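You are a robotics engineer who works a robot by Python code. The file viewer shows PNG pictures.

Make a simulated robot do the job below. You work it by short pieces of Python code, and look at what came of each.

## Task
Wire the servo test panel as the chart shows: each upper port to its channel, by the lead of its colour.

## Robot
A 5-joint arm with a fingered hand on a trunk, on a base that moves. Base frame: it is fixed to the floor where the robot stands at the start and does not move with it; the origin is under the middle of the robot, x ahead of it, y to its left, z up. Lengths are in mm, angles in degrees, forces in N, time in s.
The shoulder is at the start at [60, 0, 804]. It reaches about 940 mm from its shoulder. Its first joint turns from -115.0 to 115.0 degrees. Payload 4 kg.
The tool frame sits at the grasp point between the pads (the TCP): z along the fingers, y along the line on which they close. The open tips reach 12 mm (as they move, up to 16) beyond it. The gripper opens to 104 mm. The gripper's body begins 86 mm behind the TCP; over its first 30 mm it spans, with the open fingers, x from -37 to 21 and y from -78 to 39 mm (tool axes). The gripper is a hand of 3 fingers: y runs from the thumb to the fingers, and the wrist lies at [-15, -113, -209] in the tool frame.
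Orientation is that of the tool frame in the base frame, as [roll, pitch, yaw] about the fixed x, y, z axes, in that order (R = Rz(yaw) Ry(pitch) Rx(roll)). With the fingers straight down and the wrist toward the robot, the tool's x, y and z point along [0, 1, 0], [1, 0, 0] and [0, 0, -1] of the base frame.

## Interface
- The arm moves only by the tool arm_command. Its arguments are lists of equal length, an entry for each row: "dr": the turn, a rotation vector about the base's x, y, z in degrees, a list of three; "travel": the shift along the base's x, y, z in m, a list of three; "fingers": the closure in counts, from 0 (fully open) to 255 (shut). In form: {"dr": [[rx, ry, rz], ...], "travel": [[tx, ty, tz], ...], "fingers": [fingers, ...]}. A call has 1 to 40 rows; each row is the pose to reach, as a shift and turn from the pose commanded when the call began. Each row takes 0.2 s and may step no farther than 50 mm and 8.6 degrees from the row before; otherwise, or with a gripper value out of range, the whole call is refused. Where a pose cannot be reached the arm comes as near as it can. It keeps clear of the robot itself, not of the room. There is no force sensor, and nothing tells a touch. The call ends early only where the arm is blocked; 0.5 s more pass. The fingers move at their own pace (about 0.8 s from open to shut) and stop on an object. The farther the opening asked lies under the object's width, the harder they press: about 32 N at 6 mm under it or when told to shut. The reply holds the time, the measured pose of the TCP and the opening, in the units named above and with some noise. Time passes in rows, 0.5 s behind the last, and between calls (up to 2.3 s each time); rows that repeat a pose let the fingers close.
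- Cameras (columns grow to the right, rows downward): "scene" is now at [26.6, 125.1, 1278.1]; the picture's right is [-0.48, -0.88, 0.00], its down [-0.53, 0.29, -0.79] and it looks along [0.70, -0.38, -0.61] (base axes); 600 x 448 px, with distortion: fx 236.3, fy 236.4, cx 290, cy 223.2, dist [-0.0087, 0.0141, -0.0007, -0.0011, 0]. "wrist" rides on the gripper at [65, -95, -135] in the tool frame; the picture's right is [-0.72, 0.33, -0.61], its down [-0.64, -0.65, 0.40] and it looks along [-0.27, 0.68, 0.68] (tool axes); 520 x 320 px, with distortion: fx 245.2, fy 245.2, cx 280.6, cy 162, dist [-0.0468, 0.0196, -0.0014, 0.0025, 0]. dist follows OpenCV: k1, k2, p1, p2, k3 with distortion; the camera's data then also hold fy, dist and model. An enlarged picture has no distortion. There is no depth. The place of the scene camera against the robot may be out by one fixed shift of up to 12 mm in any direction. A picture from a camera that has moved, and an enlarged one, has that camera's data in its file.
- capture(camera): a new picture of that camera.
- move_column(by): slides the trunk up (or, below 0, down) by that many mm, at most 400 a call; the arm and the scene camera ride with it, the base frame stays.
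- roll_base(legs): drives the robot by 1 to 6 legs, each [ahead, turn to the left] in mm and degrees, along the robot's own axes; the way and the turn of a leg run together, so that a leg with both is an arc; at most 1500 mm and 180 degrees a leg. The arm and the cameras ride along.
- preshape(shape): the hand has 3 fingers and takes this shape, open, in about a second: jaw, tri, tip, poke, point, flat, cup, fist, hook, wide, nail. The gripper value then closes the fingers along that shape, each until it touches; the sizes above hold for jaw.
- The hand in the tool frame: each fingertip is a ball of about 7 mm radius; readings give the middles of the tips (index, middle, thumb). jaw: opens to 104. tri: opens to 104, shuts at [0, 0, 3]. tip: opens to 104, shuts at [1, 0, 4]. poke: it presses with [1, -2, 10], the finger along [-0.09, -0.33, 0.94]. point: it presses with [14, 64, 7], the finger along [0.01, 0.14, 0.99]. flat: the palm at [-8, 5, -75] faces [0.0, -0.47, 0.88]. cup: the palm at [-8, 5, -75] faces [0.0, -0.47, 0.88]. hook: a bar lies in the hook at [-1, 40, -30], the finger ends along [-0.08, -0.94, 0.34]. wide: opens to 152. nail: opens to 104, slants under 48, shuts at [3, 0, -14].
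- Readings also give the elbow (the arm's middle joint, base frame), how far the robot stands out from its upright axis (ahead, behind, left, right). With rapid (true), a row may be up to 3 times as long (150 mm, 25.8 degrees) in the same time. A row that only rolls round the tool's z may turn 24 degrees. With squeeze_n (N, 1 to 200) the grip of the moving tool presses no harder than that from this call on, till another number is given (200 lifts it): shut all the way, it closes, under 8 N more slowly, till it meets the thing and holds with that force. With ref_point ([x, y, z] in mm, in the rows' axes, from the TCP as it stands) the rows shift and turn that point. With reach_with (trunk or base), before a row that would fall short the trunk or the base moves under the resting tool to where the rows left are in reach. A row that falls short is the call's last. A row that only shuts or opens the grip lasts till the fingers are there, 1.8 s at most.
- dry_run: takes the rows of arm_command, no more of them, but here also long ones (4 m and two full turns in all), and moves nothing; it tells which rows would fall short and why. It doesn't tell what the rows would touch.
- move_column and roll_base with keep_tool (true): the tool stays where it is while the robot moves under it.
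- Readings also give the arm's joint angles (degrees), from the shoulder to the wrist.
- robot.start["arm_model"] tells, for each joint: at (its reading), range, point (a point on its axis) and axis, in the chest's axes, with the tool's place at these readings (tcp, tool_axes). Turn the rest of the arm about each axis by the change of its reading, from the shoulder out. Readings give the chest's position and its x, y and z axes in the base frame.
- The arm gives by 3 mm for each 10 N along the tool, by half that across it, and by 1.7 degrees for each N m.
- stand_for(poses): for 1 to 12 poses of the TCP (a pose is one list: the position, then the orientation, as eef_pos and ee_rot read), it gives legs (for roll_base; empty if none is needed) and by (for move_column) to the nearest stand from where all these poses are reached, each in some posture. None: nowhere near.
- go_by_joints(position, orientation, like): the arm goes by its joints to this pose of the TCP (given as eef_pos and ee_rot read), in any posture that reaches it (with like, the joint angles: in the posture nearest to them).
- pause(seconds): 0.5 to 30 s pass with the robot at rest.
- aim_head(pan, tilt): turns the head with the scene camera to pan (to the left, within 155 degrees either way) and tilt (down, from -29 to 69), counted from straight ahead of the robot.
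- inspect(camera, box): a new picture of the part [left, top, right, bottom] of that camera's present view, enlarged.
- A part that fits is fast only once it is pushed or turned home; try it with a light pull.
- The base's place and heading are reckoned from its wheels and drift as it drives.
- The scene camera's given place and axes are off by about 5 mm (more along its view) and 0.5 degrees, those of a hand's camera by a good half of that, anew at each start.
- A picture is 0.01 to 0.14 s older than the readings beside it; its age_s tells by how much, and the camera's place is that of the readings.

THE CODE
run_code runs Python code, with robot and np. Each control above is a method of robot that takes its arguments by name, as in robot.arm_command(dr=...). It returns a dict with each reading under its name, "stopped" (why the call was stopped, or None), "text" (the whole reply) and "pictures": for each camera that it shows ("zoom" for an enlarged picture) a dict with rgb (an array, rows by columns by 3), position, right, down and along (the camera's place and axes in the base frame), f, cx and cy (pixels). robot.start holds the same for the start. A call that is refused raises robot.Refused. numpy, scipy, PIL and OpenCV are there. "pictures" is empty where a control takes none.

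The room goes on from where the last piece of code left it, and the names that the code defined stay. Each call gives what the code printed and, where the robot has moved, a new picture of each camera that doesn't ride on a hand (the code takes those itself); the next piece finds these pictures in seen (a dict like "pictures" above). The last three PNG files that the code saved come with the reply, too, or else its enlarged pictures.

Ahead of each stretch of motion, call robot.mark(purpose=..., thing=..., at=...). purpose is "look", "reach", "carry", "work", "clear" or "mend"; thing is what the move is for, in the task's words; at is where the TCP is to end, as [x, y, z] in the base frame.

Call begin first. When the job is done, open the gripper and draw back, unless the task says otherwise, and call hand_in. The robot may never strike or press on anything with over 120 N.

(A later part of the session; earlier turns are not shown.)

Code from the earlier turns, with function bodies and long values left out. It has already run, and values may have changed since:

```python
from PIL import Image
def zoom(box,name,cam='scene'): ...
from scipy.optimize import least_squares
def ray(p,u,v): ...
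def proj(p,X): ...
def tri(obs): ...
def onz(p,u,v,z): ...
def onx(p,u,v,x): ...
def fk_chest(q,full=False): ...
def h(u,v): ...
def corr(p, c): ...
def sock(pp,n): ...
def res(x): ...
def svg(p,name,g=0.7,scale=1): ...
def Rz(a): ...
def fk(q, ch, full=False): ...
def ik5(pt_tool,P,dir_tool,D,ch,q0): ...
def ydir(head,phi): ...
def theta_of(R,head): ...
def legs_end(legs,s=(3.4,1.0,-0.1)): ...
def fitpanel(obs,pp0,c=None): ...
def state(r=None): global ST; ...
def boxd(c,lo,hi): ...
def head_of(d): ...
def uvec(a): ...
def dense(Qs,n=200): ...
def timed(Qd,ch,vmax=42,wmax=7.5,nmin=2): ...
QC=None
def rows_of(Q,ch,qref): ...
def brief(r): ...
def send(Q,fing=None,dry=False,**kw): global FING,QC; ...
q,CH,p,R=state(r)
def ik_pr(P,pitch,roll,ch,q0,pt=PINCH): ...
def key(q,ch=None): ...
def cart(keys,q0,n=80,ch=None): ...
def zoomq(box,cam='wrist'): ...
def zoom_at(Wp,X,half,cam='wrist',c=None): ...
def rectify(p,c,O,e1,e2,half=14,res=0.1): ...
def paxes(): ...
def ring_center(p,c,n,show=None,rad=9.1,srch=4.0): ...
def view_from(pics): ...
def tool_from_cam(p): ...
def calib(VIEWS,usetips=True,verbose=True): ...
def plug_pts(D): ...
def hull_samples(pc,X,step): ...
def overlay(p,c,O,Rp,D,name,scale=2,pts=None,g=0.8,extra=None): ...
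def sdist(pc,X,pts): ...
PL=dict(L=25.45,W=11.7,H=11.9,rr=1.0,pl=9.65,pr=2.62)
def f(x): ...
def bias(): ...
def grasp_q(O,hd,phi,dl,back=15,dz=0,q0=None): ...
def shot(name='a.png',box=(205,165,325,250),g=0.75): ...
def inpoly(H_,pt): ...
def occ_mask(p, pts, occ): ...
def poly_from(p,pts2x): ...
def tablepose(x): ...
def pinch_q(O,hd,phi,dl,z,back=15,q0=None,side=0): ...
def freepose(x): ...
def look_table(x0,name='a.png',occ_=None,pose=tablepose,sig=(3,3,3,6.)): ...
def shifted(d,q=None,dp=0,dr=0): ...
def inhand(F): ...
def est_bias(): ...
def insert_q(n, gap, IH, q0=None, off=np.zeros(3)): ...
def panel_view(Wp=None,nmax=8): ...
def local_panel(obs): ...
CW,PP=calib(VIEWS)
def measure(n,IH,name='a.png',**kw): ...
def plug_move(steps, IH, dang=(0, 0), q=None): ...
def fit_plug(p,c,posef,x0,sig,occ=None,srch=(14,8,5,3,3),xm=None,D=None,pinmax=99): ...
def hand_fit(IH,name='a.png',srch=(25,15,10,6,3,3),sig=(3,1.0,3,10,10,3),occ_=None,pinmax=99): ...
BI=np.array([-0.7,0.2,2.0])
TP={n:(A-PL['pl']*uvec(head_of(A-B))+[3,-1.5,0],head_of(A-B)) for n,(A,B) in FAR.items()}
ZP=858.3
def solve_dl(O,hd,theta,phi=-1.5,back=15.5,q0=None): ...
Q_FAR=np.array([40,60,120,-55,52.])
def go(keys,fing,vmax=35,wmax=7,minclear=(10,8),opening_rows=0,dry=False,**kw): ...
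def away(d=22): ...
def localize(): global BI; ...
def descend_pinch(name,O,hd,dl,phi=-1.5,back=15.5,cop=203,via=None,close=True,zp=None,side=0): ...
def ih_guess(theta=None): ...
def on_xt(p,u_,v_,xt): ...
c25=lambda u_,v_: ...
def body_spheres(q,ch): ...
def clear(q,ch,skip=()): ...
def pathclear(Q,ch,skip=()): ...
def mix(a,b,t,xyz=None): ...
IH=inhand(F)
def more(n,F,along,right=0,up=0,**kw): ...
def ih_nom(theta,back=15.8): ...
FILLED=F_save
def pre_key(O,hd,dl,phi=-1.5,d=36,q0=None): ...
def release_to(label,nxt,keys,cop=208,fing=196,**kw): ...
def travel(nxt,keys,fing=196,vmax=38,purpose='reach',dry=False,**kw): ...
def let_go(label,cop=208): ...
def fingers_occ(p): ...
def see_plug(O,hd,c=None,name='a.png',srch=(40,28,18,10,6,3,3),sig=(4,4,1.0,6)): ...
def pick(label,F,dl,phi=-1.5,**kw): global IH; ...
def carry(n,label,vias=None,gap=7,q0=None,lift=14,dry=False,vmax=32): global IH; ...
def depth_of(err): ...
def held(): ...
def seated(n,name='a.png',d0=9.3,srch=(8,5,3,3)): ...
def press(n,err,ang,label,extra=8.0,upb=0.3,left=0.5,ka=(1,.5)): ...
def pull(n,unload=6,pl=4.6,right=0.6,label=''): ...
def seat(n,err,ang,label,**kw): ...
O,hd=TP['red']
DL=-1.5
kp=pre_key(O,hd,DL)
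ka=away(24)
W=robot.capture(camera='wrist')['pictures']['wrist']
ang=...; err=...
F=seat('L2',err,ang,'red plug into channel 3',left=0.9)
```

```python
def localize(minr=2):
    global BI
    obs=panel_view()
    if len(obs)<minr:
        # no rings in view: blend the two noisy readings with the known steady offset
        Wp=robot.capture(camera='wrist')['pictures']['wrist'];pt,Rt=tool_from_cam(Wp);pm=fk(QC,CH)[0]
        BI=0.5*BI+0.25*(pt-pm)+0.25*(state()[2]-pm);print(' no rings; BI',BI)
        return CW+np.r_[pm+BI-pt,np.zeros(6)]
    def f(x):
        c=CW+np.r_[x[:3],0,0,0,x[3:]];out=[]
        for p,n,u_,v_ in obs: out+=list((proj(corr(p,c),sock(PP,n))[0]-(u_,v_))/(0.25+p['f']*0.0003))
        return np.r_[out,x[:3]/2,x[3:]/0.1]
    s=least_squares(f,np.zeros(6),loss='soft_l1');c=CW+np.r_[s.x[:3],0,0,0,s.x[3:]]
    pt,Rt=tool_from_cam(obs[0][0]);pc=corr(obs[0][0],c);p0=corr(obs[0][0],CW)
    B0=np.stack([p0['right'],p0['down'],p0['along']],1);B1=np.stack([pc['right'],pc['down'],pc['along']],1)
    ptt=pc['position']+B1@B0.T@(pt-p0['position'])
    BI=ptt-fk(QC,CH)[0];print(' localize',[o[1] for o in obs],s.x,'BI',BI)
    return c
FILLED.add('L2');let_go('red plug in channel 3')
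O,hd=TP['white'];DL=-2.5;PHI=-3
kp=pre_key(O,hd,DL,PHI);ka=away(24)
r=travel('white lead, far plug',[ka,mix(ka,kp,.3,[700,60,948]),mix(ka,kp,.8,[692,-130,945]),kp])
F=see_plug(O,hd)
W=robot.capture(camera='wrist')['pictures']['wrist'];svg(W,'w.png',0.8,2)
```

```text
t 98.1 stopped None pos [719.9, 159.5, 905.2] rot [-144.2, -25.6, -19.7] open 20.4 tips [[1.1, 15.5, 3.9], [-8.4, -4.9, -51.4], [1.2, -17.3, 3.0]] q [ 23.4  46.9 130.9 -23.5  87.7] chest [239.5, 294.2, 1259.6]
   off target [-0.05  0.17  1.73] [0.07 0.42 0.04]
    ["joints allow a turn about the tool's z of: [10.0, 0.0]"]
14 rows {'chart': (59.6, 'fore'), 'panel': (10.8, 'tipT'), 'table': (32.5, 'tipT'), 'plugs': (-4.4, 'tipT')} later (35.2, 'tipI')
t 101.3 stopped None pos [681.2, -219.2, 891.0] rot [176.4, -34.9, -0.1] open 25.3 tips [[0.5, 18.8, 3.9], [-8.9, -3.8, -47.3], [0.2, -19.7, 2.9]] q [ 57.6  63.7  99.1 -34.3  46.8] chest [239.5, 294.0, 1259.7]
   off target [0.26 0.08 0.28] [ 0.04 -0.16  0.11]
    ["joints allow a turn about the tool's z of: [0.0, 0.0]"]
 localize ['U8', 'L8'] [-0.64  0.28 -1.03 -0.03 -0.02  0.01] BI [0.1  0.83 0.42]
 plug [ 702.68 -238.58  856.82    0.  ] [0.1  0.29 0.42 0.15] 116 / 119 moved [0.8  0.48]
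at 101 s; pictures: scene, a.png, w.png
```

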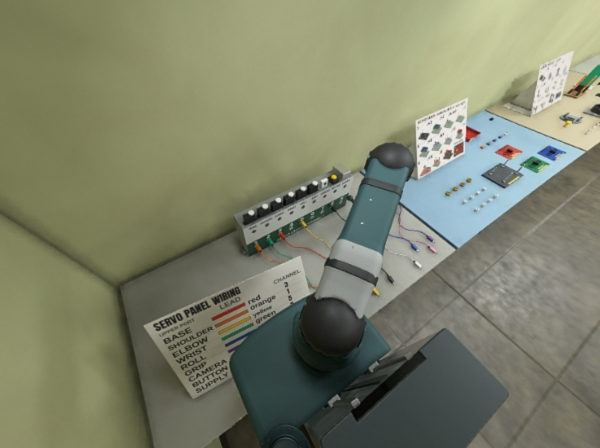

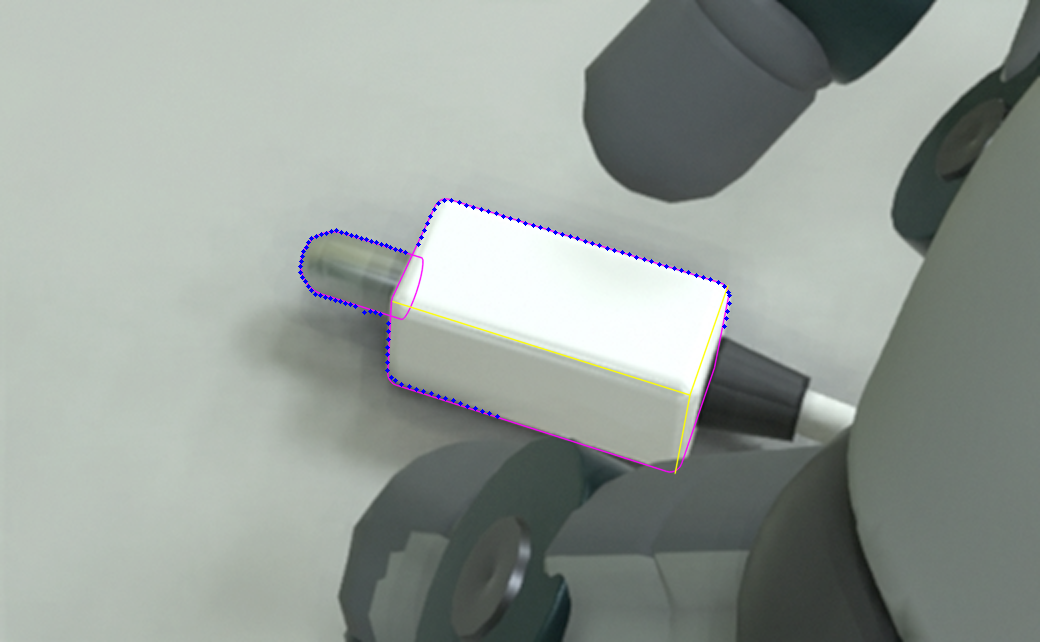

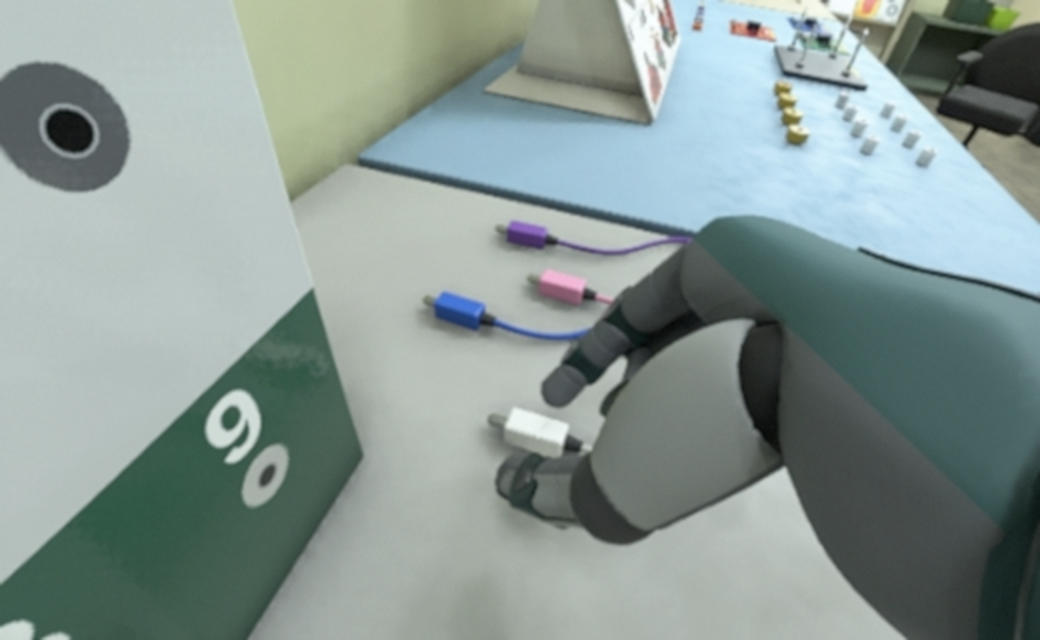

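```python
c=localize()
for n in ('blue','pink','purple'):
    Fx=see_plug(*TP[n],c=c,name='t.png',sig=(4,4,.3,5));TP[n]=(Fx['O'],Fx['x'][3])
F=pick('white lead, far plug',F,DL,phi=PHI);Image.open('a.png').save('b.png')
assert held()
F,err,ang=carry('L8','white lead, far plug to channel 9',q0=np.array([52,60,100,-29,50.]))
```

```text
localize ['U8', 'L8'] [-0.64  0.28 -1.03 -0.03 -0.02  0.01] BI [0.1  0.83 0.42]
 plug [ 766.28 -299.51  856.33   -1.96] [0.14 0.25 0.25 0.21] 100 / 114 moved [ 1.31 -0.19]
 plug [ 720.54 -341.88  856.43   -0.82] [0.09 0.34 0.26 0.3 ] 94 / 109 moved [1.17 1.17]
 plug [ 757.94 -385.02  856.44    3.68] [0.15 0.4  0.27 0.39] 95 / 96 moved [-0.28  1.55]
theta 34.2 dl -2.5 [ 58.33  69.47  91.7  -32.24  46.14]
{'chart': (171.9, 'upper'), 'panel': (61.9, 'tipT'), 'table': (3.3, 'tipT'), 'plugs': (79.3, 'ipT')}
t 103.8 stopped None pos [684.2, -238.1, 861.9] rot [176.5, -34.1, -0.5] open 15.2 tips [[1.5, 11.8, 3.0], [-8.6, -3.1, -53.7], [0.7, -13.2, 1.6]] q [ 58.3  69.3  91.8 -32.   46.2] chest [239.5, 294.2, 1259.6]
   off target [-0.51  1.07  1.41] [0.1  0.02 0.03]
    ["joints allow a turn about the tool's z of: [0.0, 0.0]"]
 fit d [ 0.38  0.93  1.27 -4.34 -0.11  1.86] sd [0.08 0.25 0.35 0.99 0.59 0.43] 105 / 106 | in hand O [12.8  -1.9  13.57] axis [ 0.83 -0.06  0.56] theta 34.0 tips [[-16.1, -12.8, 2.2], [-16.0, 12.2, 3.5]]
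 tip gap 25.0
6 rows {'chart': (170.9, 'upper'), 'panel': (26.5, 'tipT'), 'table': (0.0, 'tipT'), 'plugs': (30.1, 'ipT')}
t 105.7 stopped None pos [716.5, -170.4, 905.0] rot [-172.6, -33.1, -5.3] open 10.9 tips [[0.9, 10.3, 3.2], [-7.9, -1.4, -58.6], [1.3, -10.4, 1.7]] q [ 52.5  58.9 101.  -23.2  53. ] chest [239.6, 294.1, 1259.6]
   off target [-0.57 -0.1   1.28] [0.15 0.28 0.14]
    ["joints allow a turn about the tool's z of: [0.0, 0.0]"]
 fit d [ 0.36 -1.4  -2.24  2.07 -1.18  0.37] sd [0.09 0.28 0.45 1.33 0.71 0.5 ] 90 / 99 | in hand O [12.09 -0.57 15.39] axis [ 0.84 -0.06  0.54] theta 32.8 tips [[-16.7, -9.7, 4.3], [-15.8, 11.0, 5.5]]
 rings ['U7', 'U8', 'L8'] shift [ 0.34 -0.96 -0.96 -0.12 -0.02 -0.05] 
 TIP along -7.33 right 1.65 up -1.32 | axis right -0.3 up 1.1
at 106 s; pictures: scene, t.png, b.png, a.png
```

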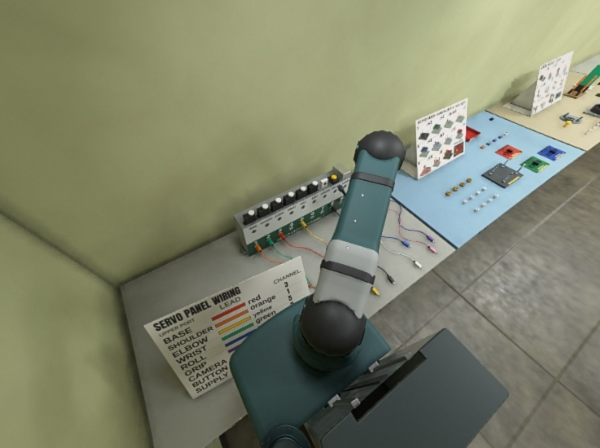

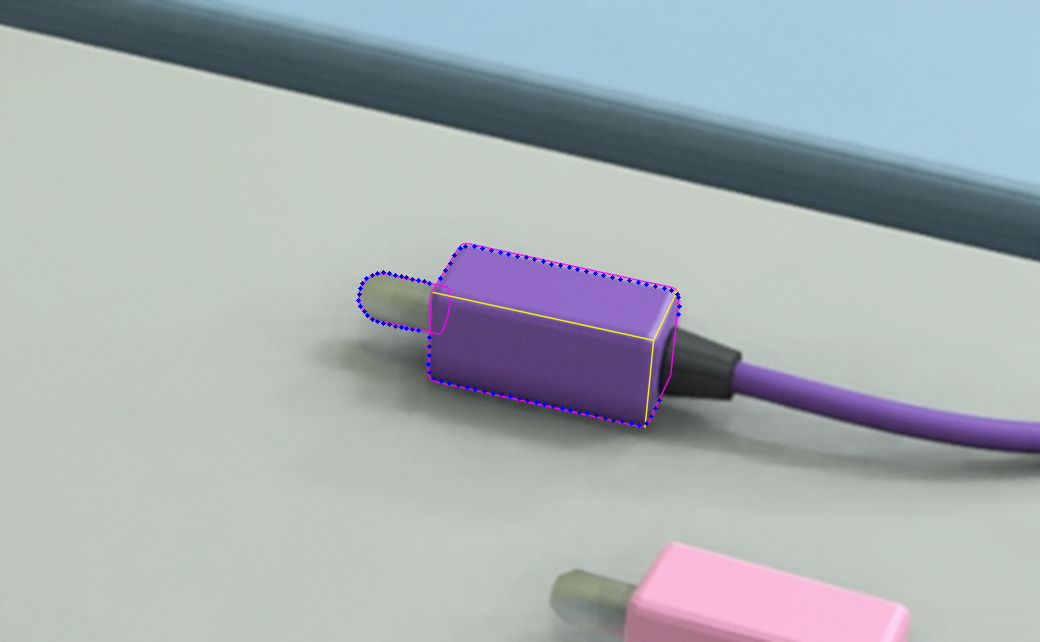

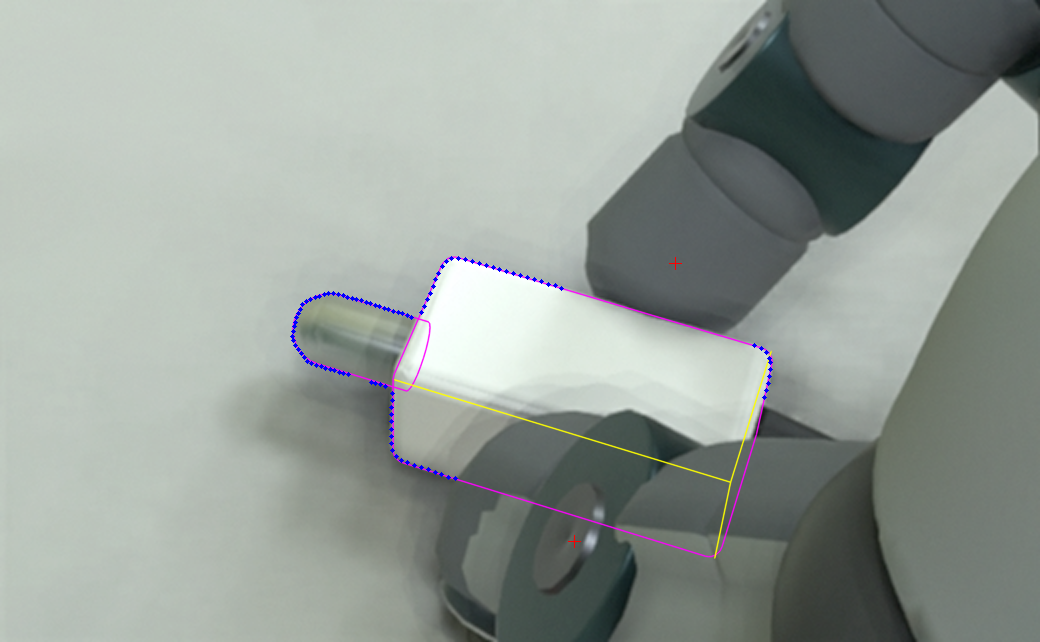

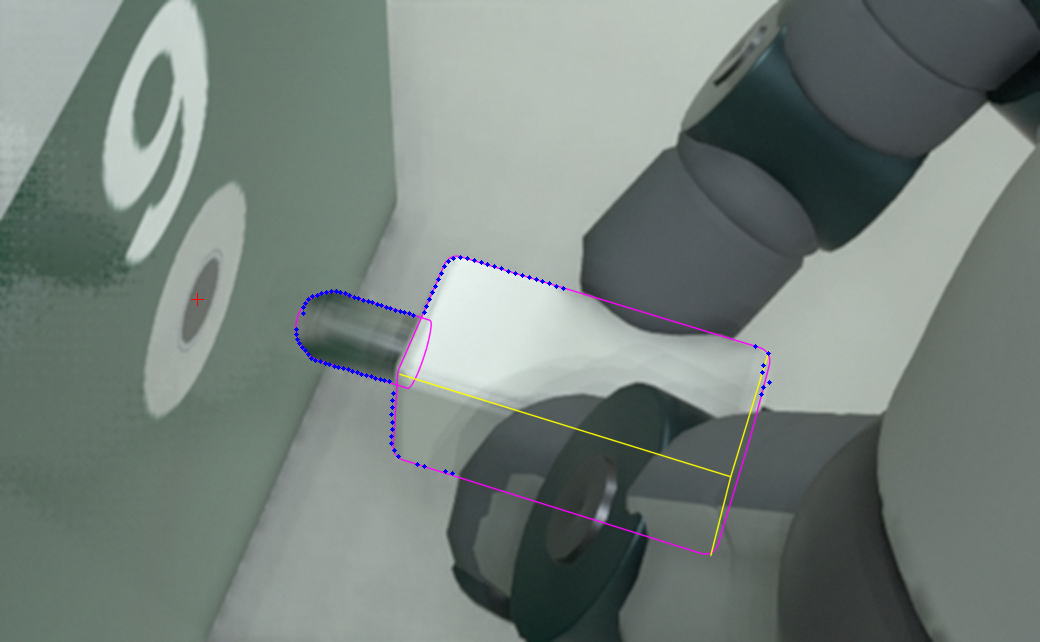

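```python
def err_for(n,IH):
    obs=panel_view();sk,s=local_panel(obs);pt,Rt=tool_from_cam(obs[0][0]);u,e1,e2=paxes()
    ax=Rt@IH[1][:,0];d=pt+Rt@IH[0]+PL['pl']*ax-sk(n)
    err=np.array([d@u,d@e1,-d@e2]);ang=np.degrees([ax@e1,-ax@e2]);print(' err',err,ang);return err,ang
def ih_mean(O,theta,dy,Rref):
    t=np.radians(theta);ax=np.array([np.cos(t),dy,np.sin(t)]);ax/=np.linalg.norm(ax);zz_=Rref[:,2]-ax*(Rref[:,2]@ax);zz_/=np.linalg.norm(zz_)
    return np.array(O,float),np.stack([ax,np.cross(zz_,ax),zz_],1)
IH=ih_mean((12.45,-1.2,14.4),33.4,IH[1][1,0],IH[1])
err,ang=err_for('L8',IH)
F=seat('L8',err,ang,'white plug into channel 9',left=0.9)
```

```text
err [-7.55  1.11 -0.35] [-0.3   0.51]
t 108.0 stopped None pos [736.0, -166.9, 906.8] rot [-168.1, -32.6, -8.8] open 10.0 tips [[1.4, 11.4, 4.1], [-7.9, -1.4, -58.6], [-1.2, -9.7, 2.3]] q [ 50.9  59.4  97.  -16.6  56.4] chest [237.5, 291.8, 1259.5]
   off target [-5.95  0.57  2.36] [ 0.05 -0.07 -0.34]
    ["joints allow a turn about the tool's z of: [0.0, 0.0]"]
 SEATED L8 depth 9.23 [-0.13  0.4  -0.97 -0.23  0.97] 50 / 55 axis right -0.9 up 0.4 cam bias [-5.59 -0.83  2.72]
t 108.7 stopped None pos [734.0, -167.3, 905.8] rot [-168.5, -32.4, -8.3] open 9.9 tips [[1.4, 11.4, 4.1], [-7.9, -1.4, -58.6], [-0.3, -10.4, 2.0]] q [ 51.2  59.3  97.3 -17.   55.6] chest [239.3, 291.5, 1259.7]
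   off target [-1.98  0.92  1.35] [ 0.36  0.19 -0.05]
    ["joints allow a turn about the tool's z of: [0.0, 0.0]"]
t 109.6 stopped None pos [732.3, -166.7, 905.6] rot [-169.2, -32.7, -7.9] open 11.5 tips [[1.4, 11.4, 4.1], [-7.9, -1.4, -58.6], [1.6, -12.0, 2.5]] q [ 51.3  59.2  98.1 -18.2  55.5] chest [239.2, 293.2, 1259.6]
   off target [0.92 1.64 1.14] [ 0.18 -0.01 -0.03]
    ["joints allow a turn about the tool's z of: [0.0, 0.0]"]
 SEATED L8 depth 9.02 [-0.34  0.39  0.06 -1.41 -2.87] 64 / 66 axis right 3.1 up 0.9 cam bias [ 1.1  -0.13  0.86]
at 110 s; pictures: scene, b.png, a.png
```

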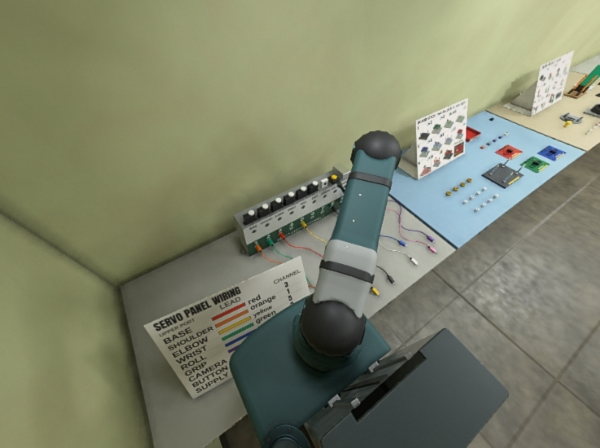

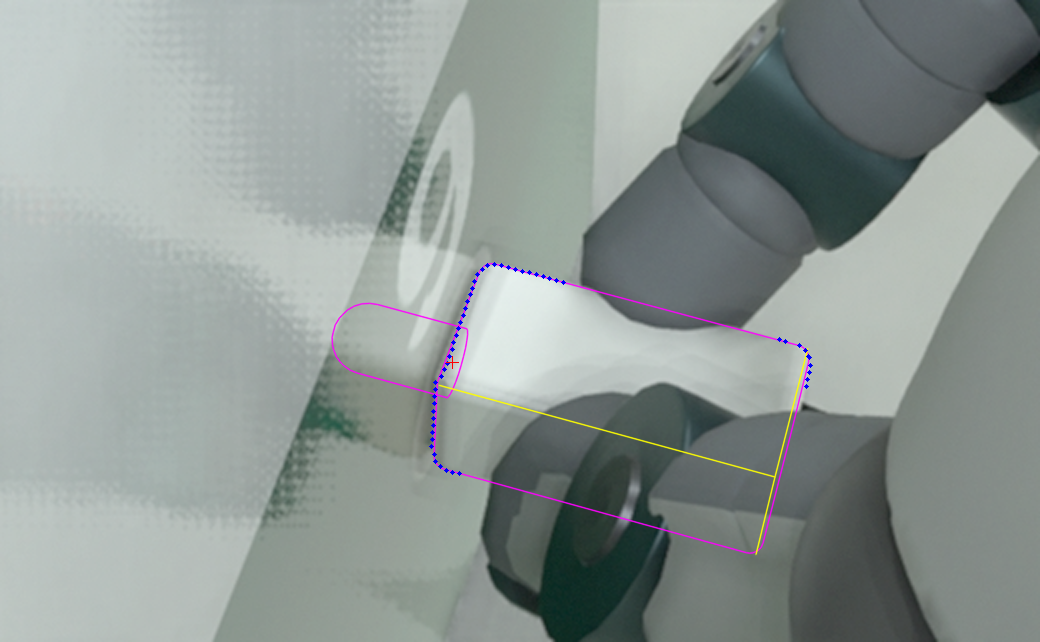

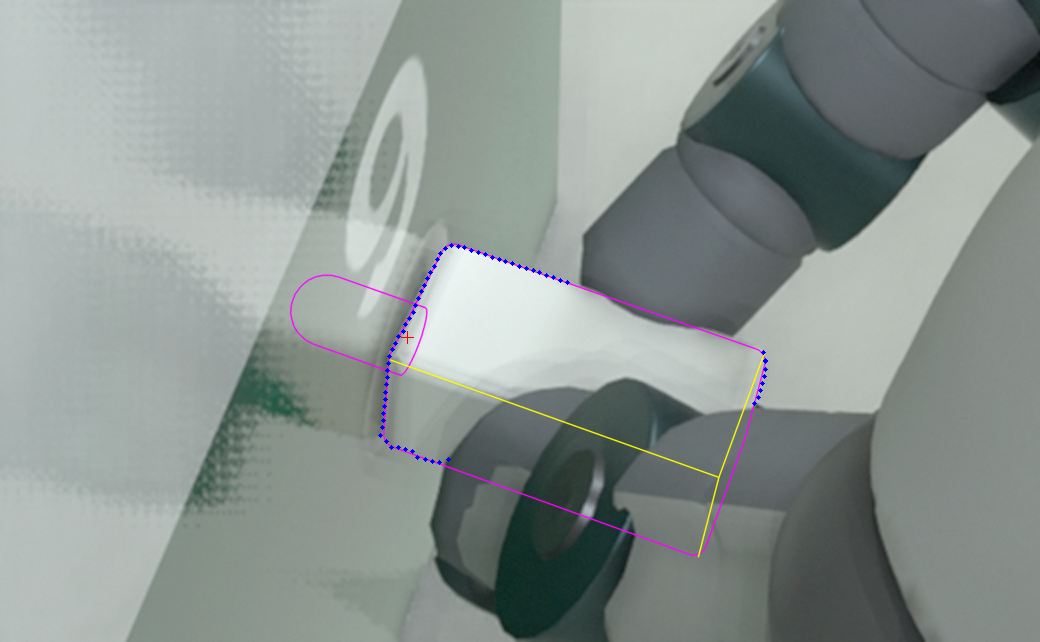

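```python
FILLED.add('L8')
O,hd=TP['blue'];DL=1;PHI=-2.5
kp=pre_key(O,hd,DL,PHI,d=32);ka=away(24)
qg=pinch_q(O,hd,PHI,DL,ZP,15.5,Q_FAR);print(theta_of(fk(qg,CH)[1],hd+DL),clear(qg,CH))
keys=[ka,mix(ka,kp,.7,[722,-250,910]),kp]
Qd=travel('',keys,dry=True);print(clear(Qd[-1],CH))
assert pathclear(Qd[15:],CH)['panel'][0]>12
let_go('white plug in channel 9')
r=travel('blue lead, far plug',keys)
F=see_plug(O,hd)
W=robot.capture(camera='wrist')['pictures']['wrist'];svg(W,'w.png',0.8,2)
```

```text
33.93879277456928 {'chart': (151.5, 'upper'), 'panel': (10.3, 'cam'), 'table': (0.2, 'tipT'), 'plugs': (57.4, 'palm')}
7 rows {'chart': (164.0, 'upper'), 'panel': (10.8, 'tipT'), 'table': (29.2, 'tipT'), 'plugs': (-3.9, 'tipT')} later (10.9, 'tipT')
{'chart': (162.9, 'upper'), 'panel': (13.8, 'cam'), 'table': (27.5, 'tipT'), 'plugs': (62.0, 'palm')}
t 110.9 stopped None pos [730.9, -167.5, 905.7] rot [-169.2, -32.7, -7.9] open 20.4 tips [[0.2, 15.7, 4.4], [-9.1, -5.4, -49.6], [-0.4, -16.9, 2.2]] q [ 51.4  59.2  98.1 -18.3  55.5] chest [238.9, 293.1, 1259.6]
   off target [-0.48  0.84  1.24] [ 0.18 -0.01 -0.03]
    ["joints allow a turn about the tool's z of: [0.0, 0.0]"]
7 rows {'chart': (164.0, 'upper'), 'panel': (10.8, 'tipT'), 'table': (29.2, 'tipT'), 'plugs': (-3.9, 'tipT')} later (10.9, 'tipT')
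t 112.6 stopped None pos [745.8, -283.5, 889.6] rot [177.3, -33.7, 1.1] open 26.1 tips [[0.2, 18.9, 3.8], [-8.2, -3.6, -47.0], [-0.4, -19.6, 1.4]] q [ 56.2  71.8  75.9 -17.8  46.2] chest [239.0, 293.0, 1259.6]
   off target [ 0.64 -0.13  1.75] [0.26 0.21 0.03]
    ["joints allow a turn about the tool's z of: [0.0, 0.0]"]
 no rings; BI [0.45 0.21 1.14]
 plug [ 767.21 -299.09  856.51   -2.64] [0.09 0.25 0.37 0.14] 116 / 118 moved [0.93 0.42]
at 113 s; pictures: scene, a.png, w.png
```

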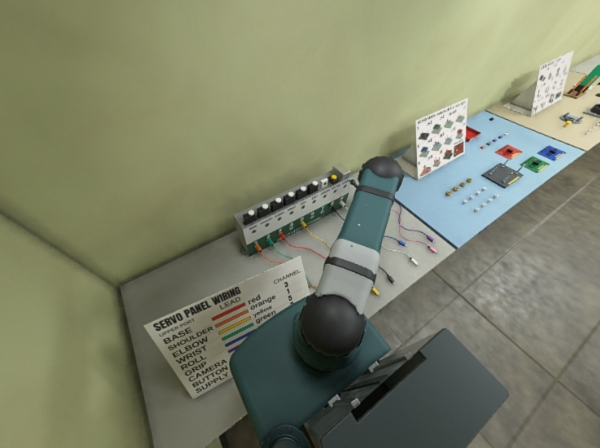

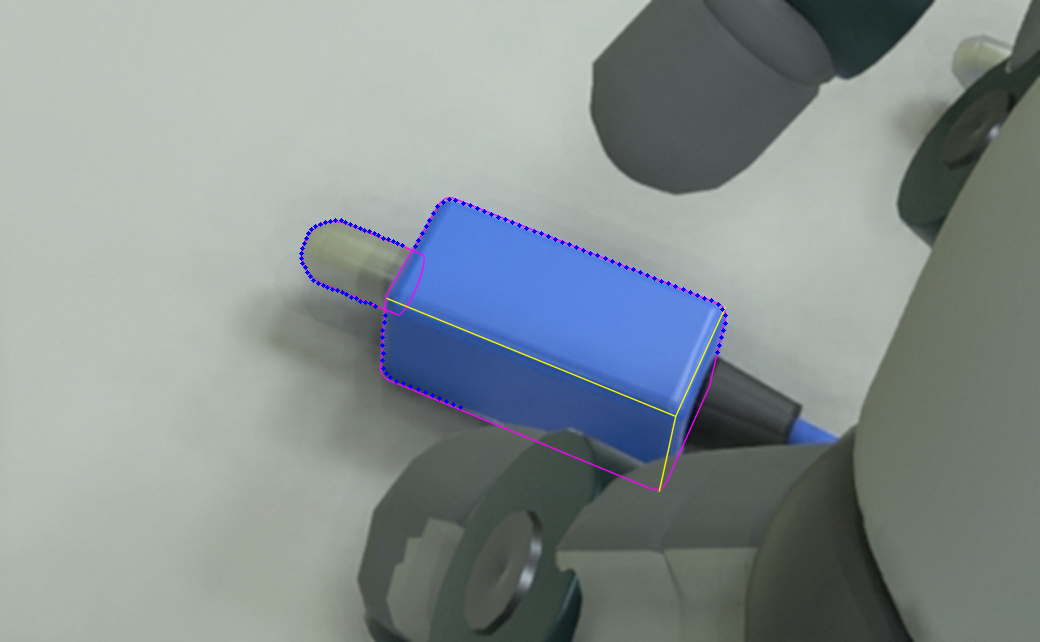

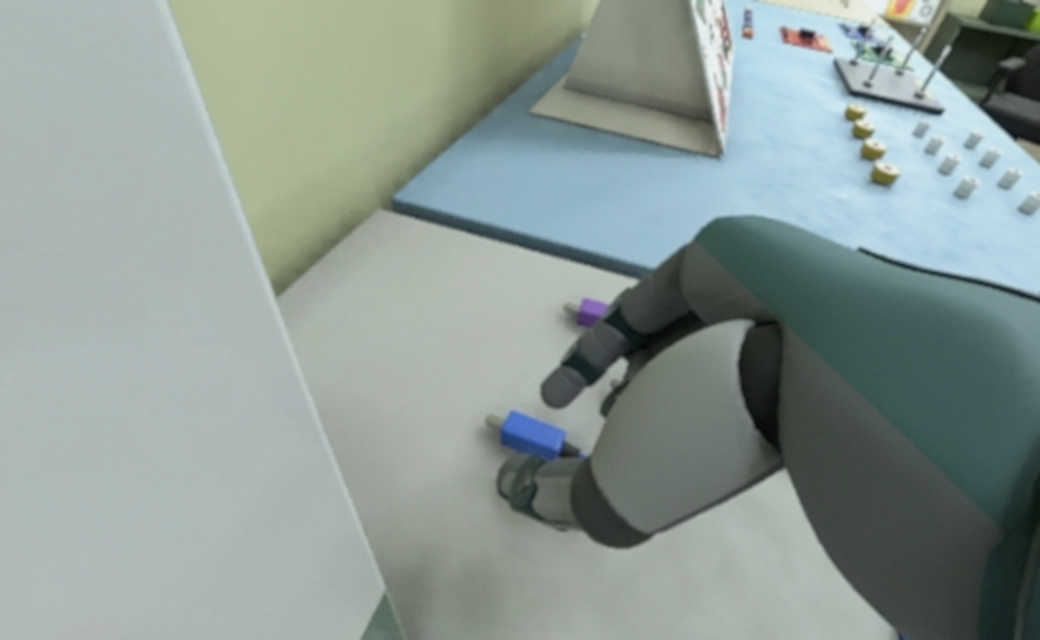

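```python
F=pick('blue lead, far plug',F,0,phi=PHI);Image.open('a.png').save('b.png')
assert held()
F,err,ang=carry('L6','blue lead, far plug to channel 7',vias=[(.1,[722,-280,905]),(.4,[708,-200,945]),(.85,[710,-95,942])],q0=np.array([45,55,114,-29,60.]),vmax=34)
S=robot.capture(camera='scene')['pictures']['scene']
z=zoom_at(S,[520,-200,856],200,'scene');svg(z,'s.png',0.75,2)
```

```text
theta 36.4 dl 0.0 [ 56.68  78.08  69.18 -19.26  48.84]
{'chart': (151.9, 'upper'), 'panel': (13.1, 'cam'), 'table': (2.4, 'tipT'), 'plugs': (54.8, 'palm')}
t 115.3 stopped None pos [747.9, -298.0, 862.2] rot [177.1, -36.4, -0.8] open 13.8 tips [[0.6, 12.1, 4.3], [-9.1, -3.4, -54.1], [2.2, -12.8, 2.3]] q [ 56.7  78.1  69.  -19.1  48.8] chest [238.8, 293.4, 1259.7]
   off target [-0.91  0.36  2.52] [ 0.17 -0.01  0.11]
    ["joints allow a turn about the tool's z of: [0.0, 0.0]"]
 fit d [ 0.07  0.21  0.78 -4.76 -1.09 -0.3 ] sd [0.11 0.28 0.4  0.9  0.52 0.38] 102 / 103 | in hand O [12.   -0.22 14.13] axis [0.82 0.01 0.58] theta 35.3 tips [[-14.9, -12.4, 0.9], [-14.9, 12.3, 4.5]]
 tip gap 24.9
12 rows {'chart': (150.9, 'upper'), 'panel': (13.3, 'cam'), 'table': (-0.6, 'tipT'), 'plugs': (23.0, 'midI')}
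t 118.4 stopped None pos [713.8, -60.1, 906.1] rot [-169.0, -35.1, -4.3] open 12.6 tips [[1.1, 10.9, 2.4], [-8.9, -2.9, -59.0], [2.5, -11.0, 1.7]] q [ 45.5  54.1 117.3 -34.1  58.1] chest [239.0, 293.2, 1259.6]
   off target [ 0.63 -0.55  2.62] [-0.02 -0.21 -0.27]
    ["joints allow a turn about the tool's z of: [0.0, 0.0]"]
 fit d [ 0.17 -0.39 -0.31  0.27 -0.14  2.66] sd [0.1  0.23 0.39 0.94 0.58 0.38] 94 / 104 | in hand O [11.97 -0.51 14.45] axis [ 0.82 -0.04  0.58] theta 35.3 tips [[-16.3, -10.9, 3.2], [-14.6, 10.9, 5.3]]
 rings ['U5', 'U6', 'U7', 'L5', 'L6'] shift [-0.05 -0.3  -0.65  0.03  0.04 -0.05] 
 TIP along -7.29 right -0.70 up 0.21 | axis right -2.5 up 0.6
at 119 s; pictures: scene, b.png, a.png, s.png
```

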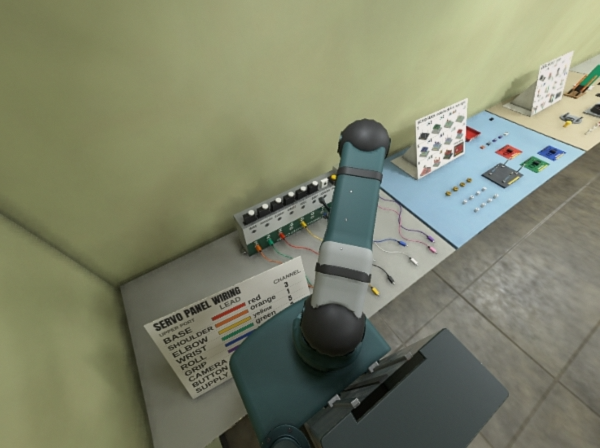

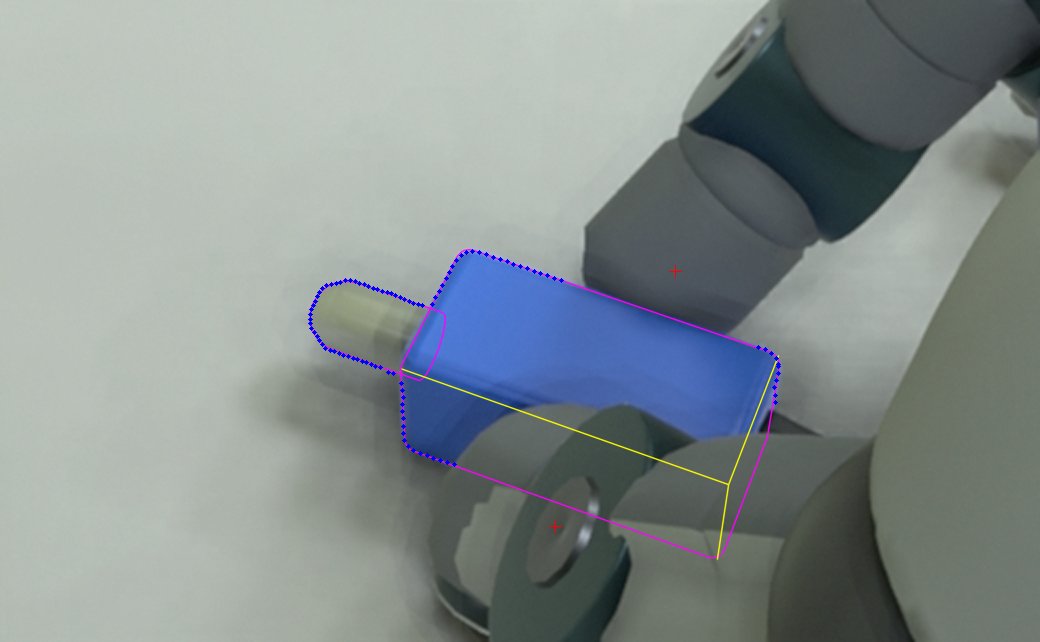

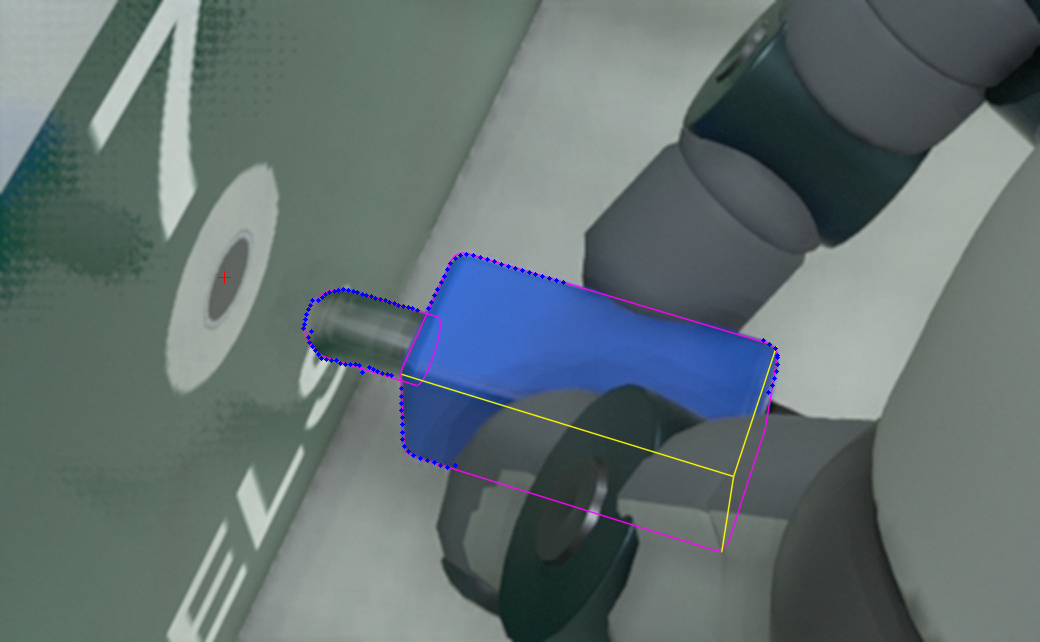

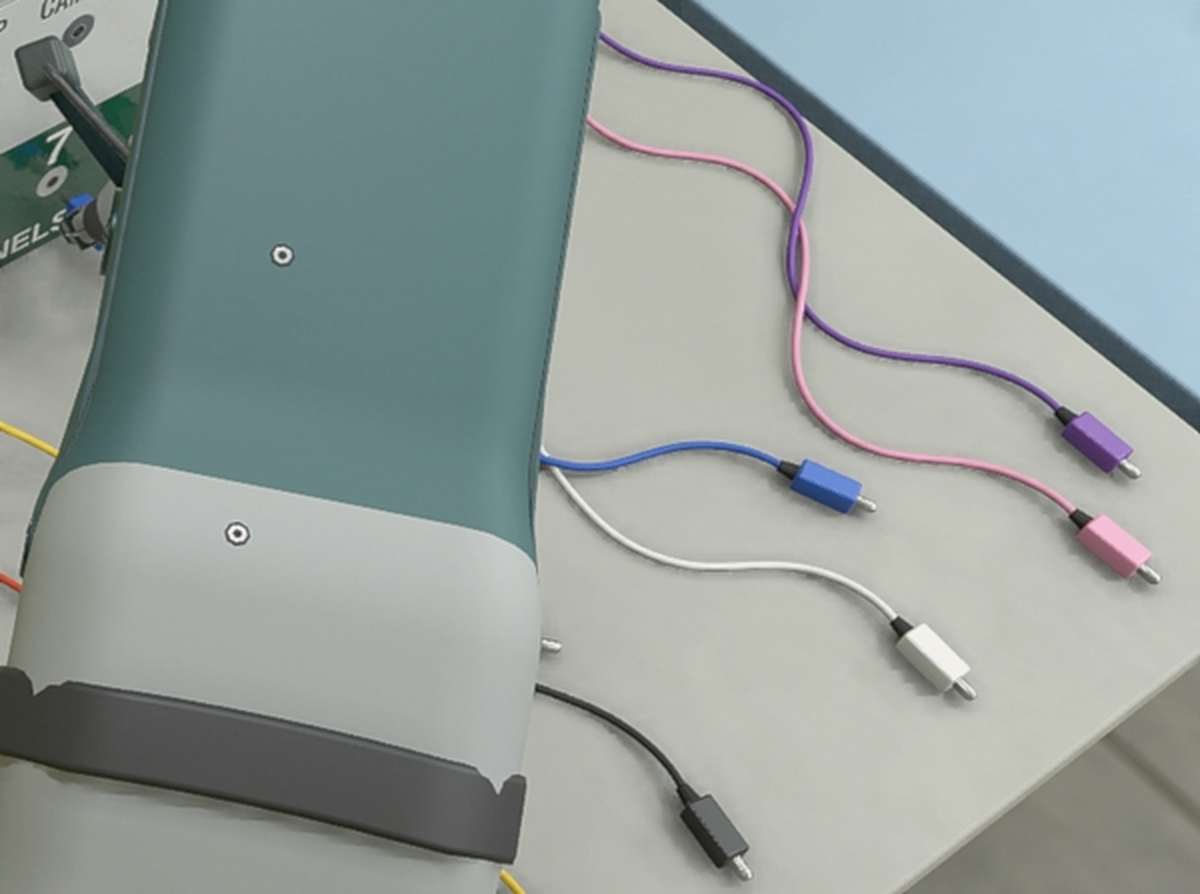

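```python
def seat(n,err,ang,label,left=0.7,**kw):
    F=press(n,err,ang,label,left=left,**kw)
    if F['x'][0]>8.95 and F['inl']>0.8*F['n']: F=pull(n,label=label.replace('into','in'),right=left+0.6)
    else: print('NOT HOME YET')
    return F
F=seat('L6',err,ang,'blue plug into channel 7')
```

```text
t 121.1 stopped None pos [732.0, -57.8, 904.3] rot [-161.7, -33.3, -11.1] open 9.5 tips [[4.3, 11.4, 3.5], [-8.9, -2.9, -59.0], [-0.6, -10.0, 2.3]] q [ 44.   53.9 112.8 -24.2  63.7] chest [237.8, 291.6, 1259.1]
   off target [-5.79  0.03  0.67] [ 0.18  0.13 -0.19]
    ["joints allow a turn about the tool's z of: [0.0, 0.0]"]
 SEATED L6 depth 9.22 [ 0.03  0.22 -1.26 -0.02  1.1 ] 55 / 55 axis right -1.1 up 0.3 cam bias [-5.76 -0.43  1.47]
t 121.8 stopped None pos [731.8, -58.3, 904.7] rot [-162.4, -33.4, -10.6] open 9.5 tips [[0.9, 11.3, 4.6], [-8.9, -2.9, -59.0], [0.4, -9.3, 2.5]] q [ 44.2  53.8 113.1 -25.   63.4] chest [241.2, 292.4, 1259.3]
   off target [-0.03  0.99  1.06] [ 0.16  0.16 -0.07]
    ["joints allow a turn about the tool's z of: [0.0, 0.0]"]
t 122.6 stopped None pos [727.9, -59.1, 905.8] rot [-163.0, -33.5, -10.1] open 10.8 tips [[1.2, 11.0, 3.4], [-8.9, -2.9, -59.0], [3.1, -11.8, 2.6]] q [ 44.5  53.8 113.7 -26.   62.7] chest [241.5, 292.2, 1259.2]
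   off target [0.66 0.32 2.15] [0.03 0.16 0.1 ]
    ["joints allow a turn about the tool's z of: [0.0, 0.0]"]
 SEATED L6 depth 9.19 [-0.13  0.17  0.47 -0.41 -1.16] 61 / 63 axis right 1.2 up 0.1 cam bias [1.   1.   1.78]
at 123 s; pictures: scene, b.png, a.png
```

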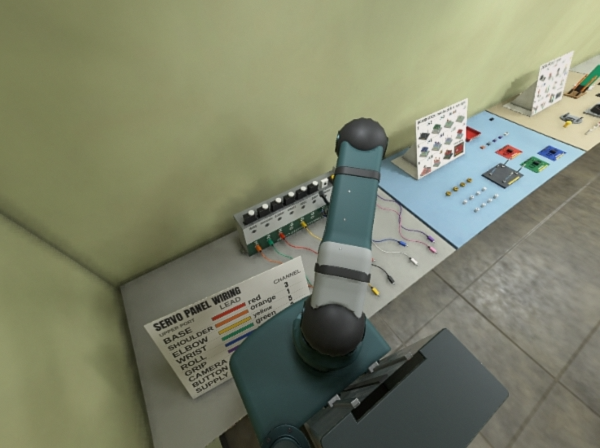

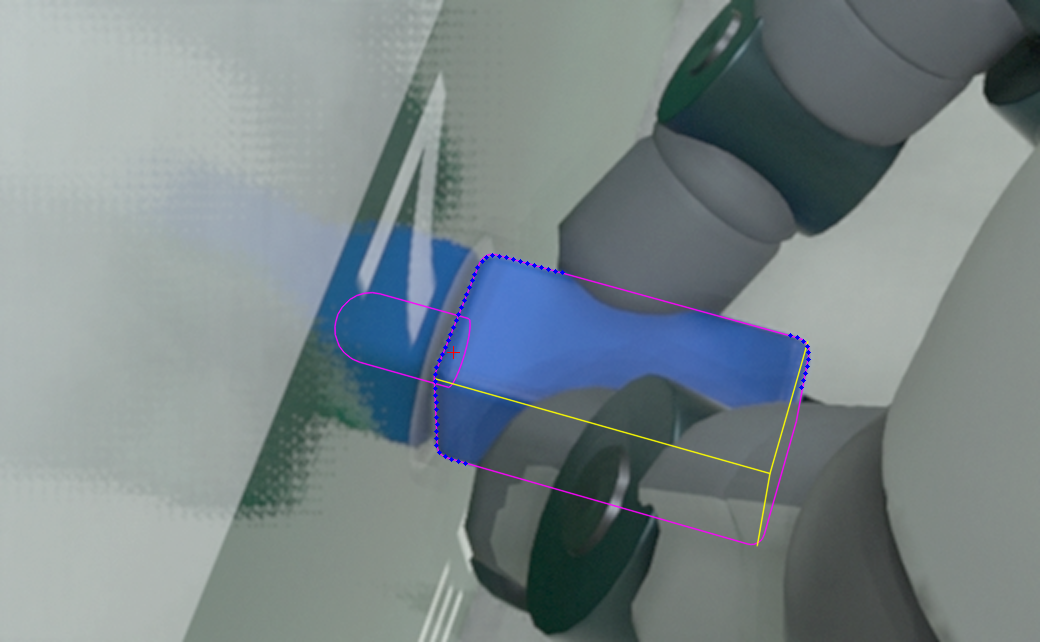

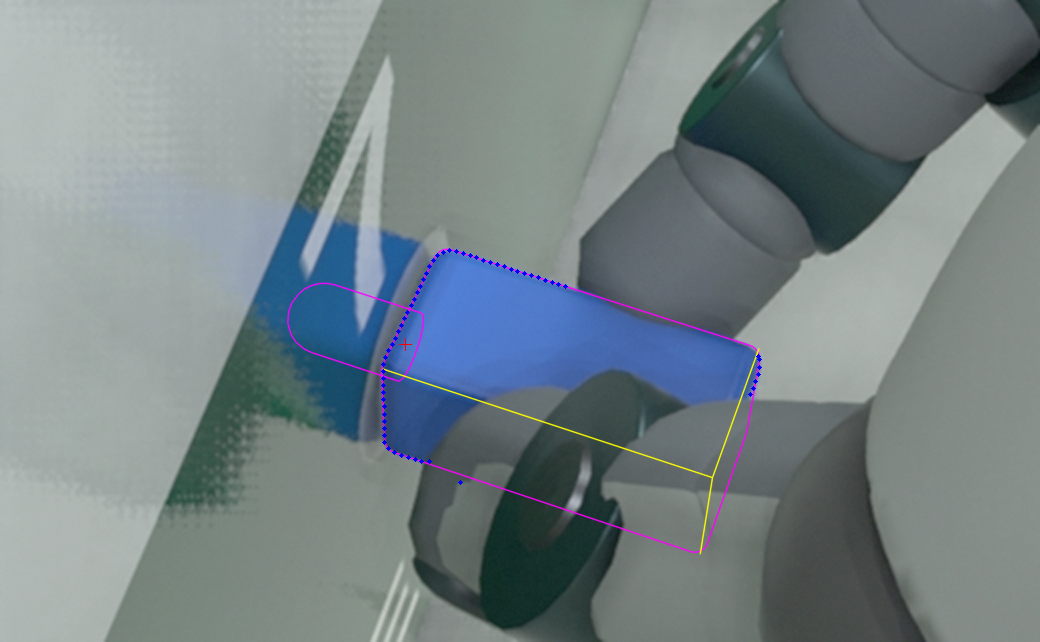

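```python
FILLED.add('L6')
for n in ('purple','pink'):
  O,hd=TP[n]
  for phi in (-1.5,-3,-5):
    print(n,phi,[(dl,round(theta_of(fk(pinch_q(O,hd,phi,dl,ZP,15.5,Q_FAR),CH)[1],hd+dl),1)) for dl in (0,-3,-6,-9,-12)])
```

```text
purple -1.5 [(0, np.float64(23.3)), (-3, np.float64(26.5)), (-6, np.float64(30.0)), (-9, np.float64(33.8)), (-12, np.float64(38.2))]
purple -3 [(0, np.float64(24.0)), (-3, np.float64(27.3)), (-6, np.float64(30.9)), (-9, np.float64(34.8)), (-12, np.float64(39.3))]
purple -5 [(0, np.float64(25.0)), (-3, np.float64(28.4)), (-6, np.float64(32.1)), (-9, np.float64(36.1)), (-12, np.float64(40.7))]
pink -1.5 [(0, np.float64(27.3)), (-3, np.float64(30.9)), (-6, np.float64(34.8)), (-9, np.float64(39.3)), (-12, np.float64(44.6))]
pink -3 [(0, np.float64(28.2)), (-3, np.float64(31.8)), (-6, np.float64(35.9)), (-9, np.float64(40.5)), (-12, np.float64(45.8))]
pink -5 [(0, np.float64(29.3)), (-3, np.float64(33.0)), (-6, np.float64(37.2)), (-9, np.float64(41.9)), (-12, np.float64(47.4))]
at 123 s; pictures: none, as the robot has not moved
```

```python
O,hd=TP['purple'];DL=-8.5;PHI=-3.5
kp=pre_key(O,hd,DL,PHI,d=34);ka=away(24)
keys=[ka,mix(ka,kp,.25,[706,-135,948]),mix(ka,kp,.7,[716,-290,932]),kp]
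Qd=travel('',keys,dry=True)
assert pathclear(Qd[15:],CH)['panel'][0]>12
let_go('blue plug in channel 7')
r=travel('purple lead, far plug',keys)
F=see_plug(O,hd)
W=robot.capture(camera='wrist')['pictures']['wrist'];svg(W,'w.png',0.8,2)
```

```text
12 rows {'chart': (151.8, 'upper'), 'panel': (11.4, 'tipT'), 'table': (29.6, 'tipT'), 'plugs': (-4.7, 'tipT')} later (28.6, 'tipI')
t 124.1 stopped None pos [726.0, -58.6, 905.1] rot [-162.9, -33.5, -10.2] open 19.0 tips [[0.0, 16.7, 3.5], [-8.4, -4.2, -50.7], [0.9, -16.8, 3.6]] q [ 44.6  53.8 113.8 -25.9  62.7] chest [241.1, 292.1, 1259.2]
   off target [-1.24  0.82  1.45] [0.11 0.14 0.05]
    ["joints allow a turn about the tool's z of: [0.0, 0.0]"]
12 rows {'chart': (151.8, 'upper'), 'panel': (11.4, 'tipT'), 'table': (29.6, 'tipT'), 'plugs': (-4.7, 'tipT')} later (28.6, 'tipI')
t 126.9 stopped None pos [737.5, -367.0, 889.2] rot [175.9, -34.5, -2.1] open 24.6 tips [[0.5, 19.2, 3.7], [-9.3, -3.9, -47.8], [-0.5, -20.0, 2.9]] q [60.2 81.2 54.6 -7.3 46.2] chest [241.1, 292.0, 1259.3]
   off target [0.24 0.91 0.68] [ 0.11 -0.1  -0.1 ]
    ["joints allow a turn about the tool's z of: [0.0, 0.0]"]
 no rings; BI [0.25 0.07 1.52]
 plug [ 759.29 -385.18  857.19    2.89] [0.1  0.31 0.44 0.15] 113 / 119 moved [ 1.34 -0.15]
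at 127 s; pictures: scene, a.png, w.png
```

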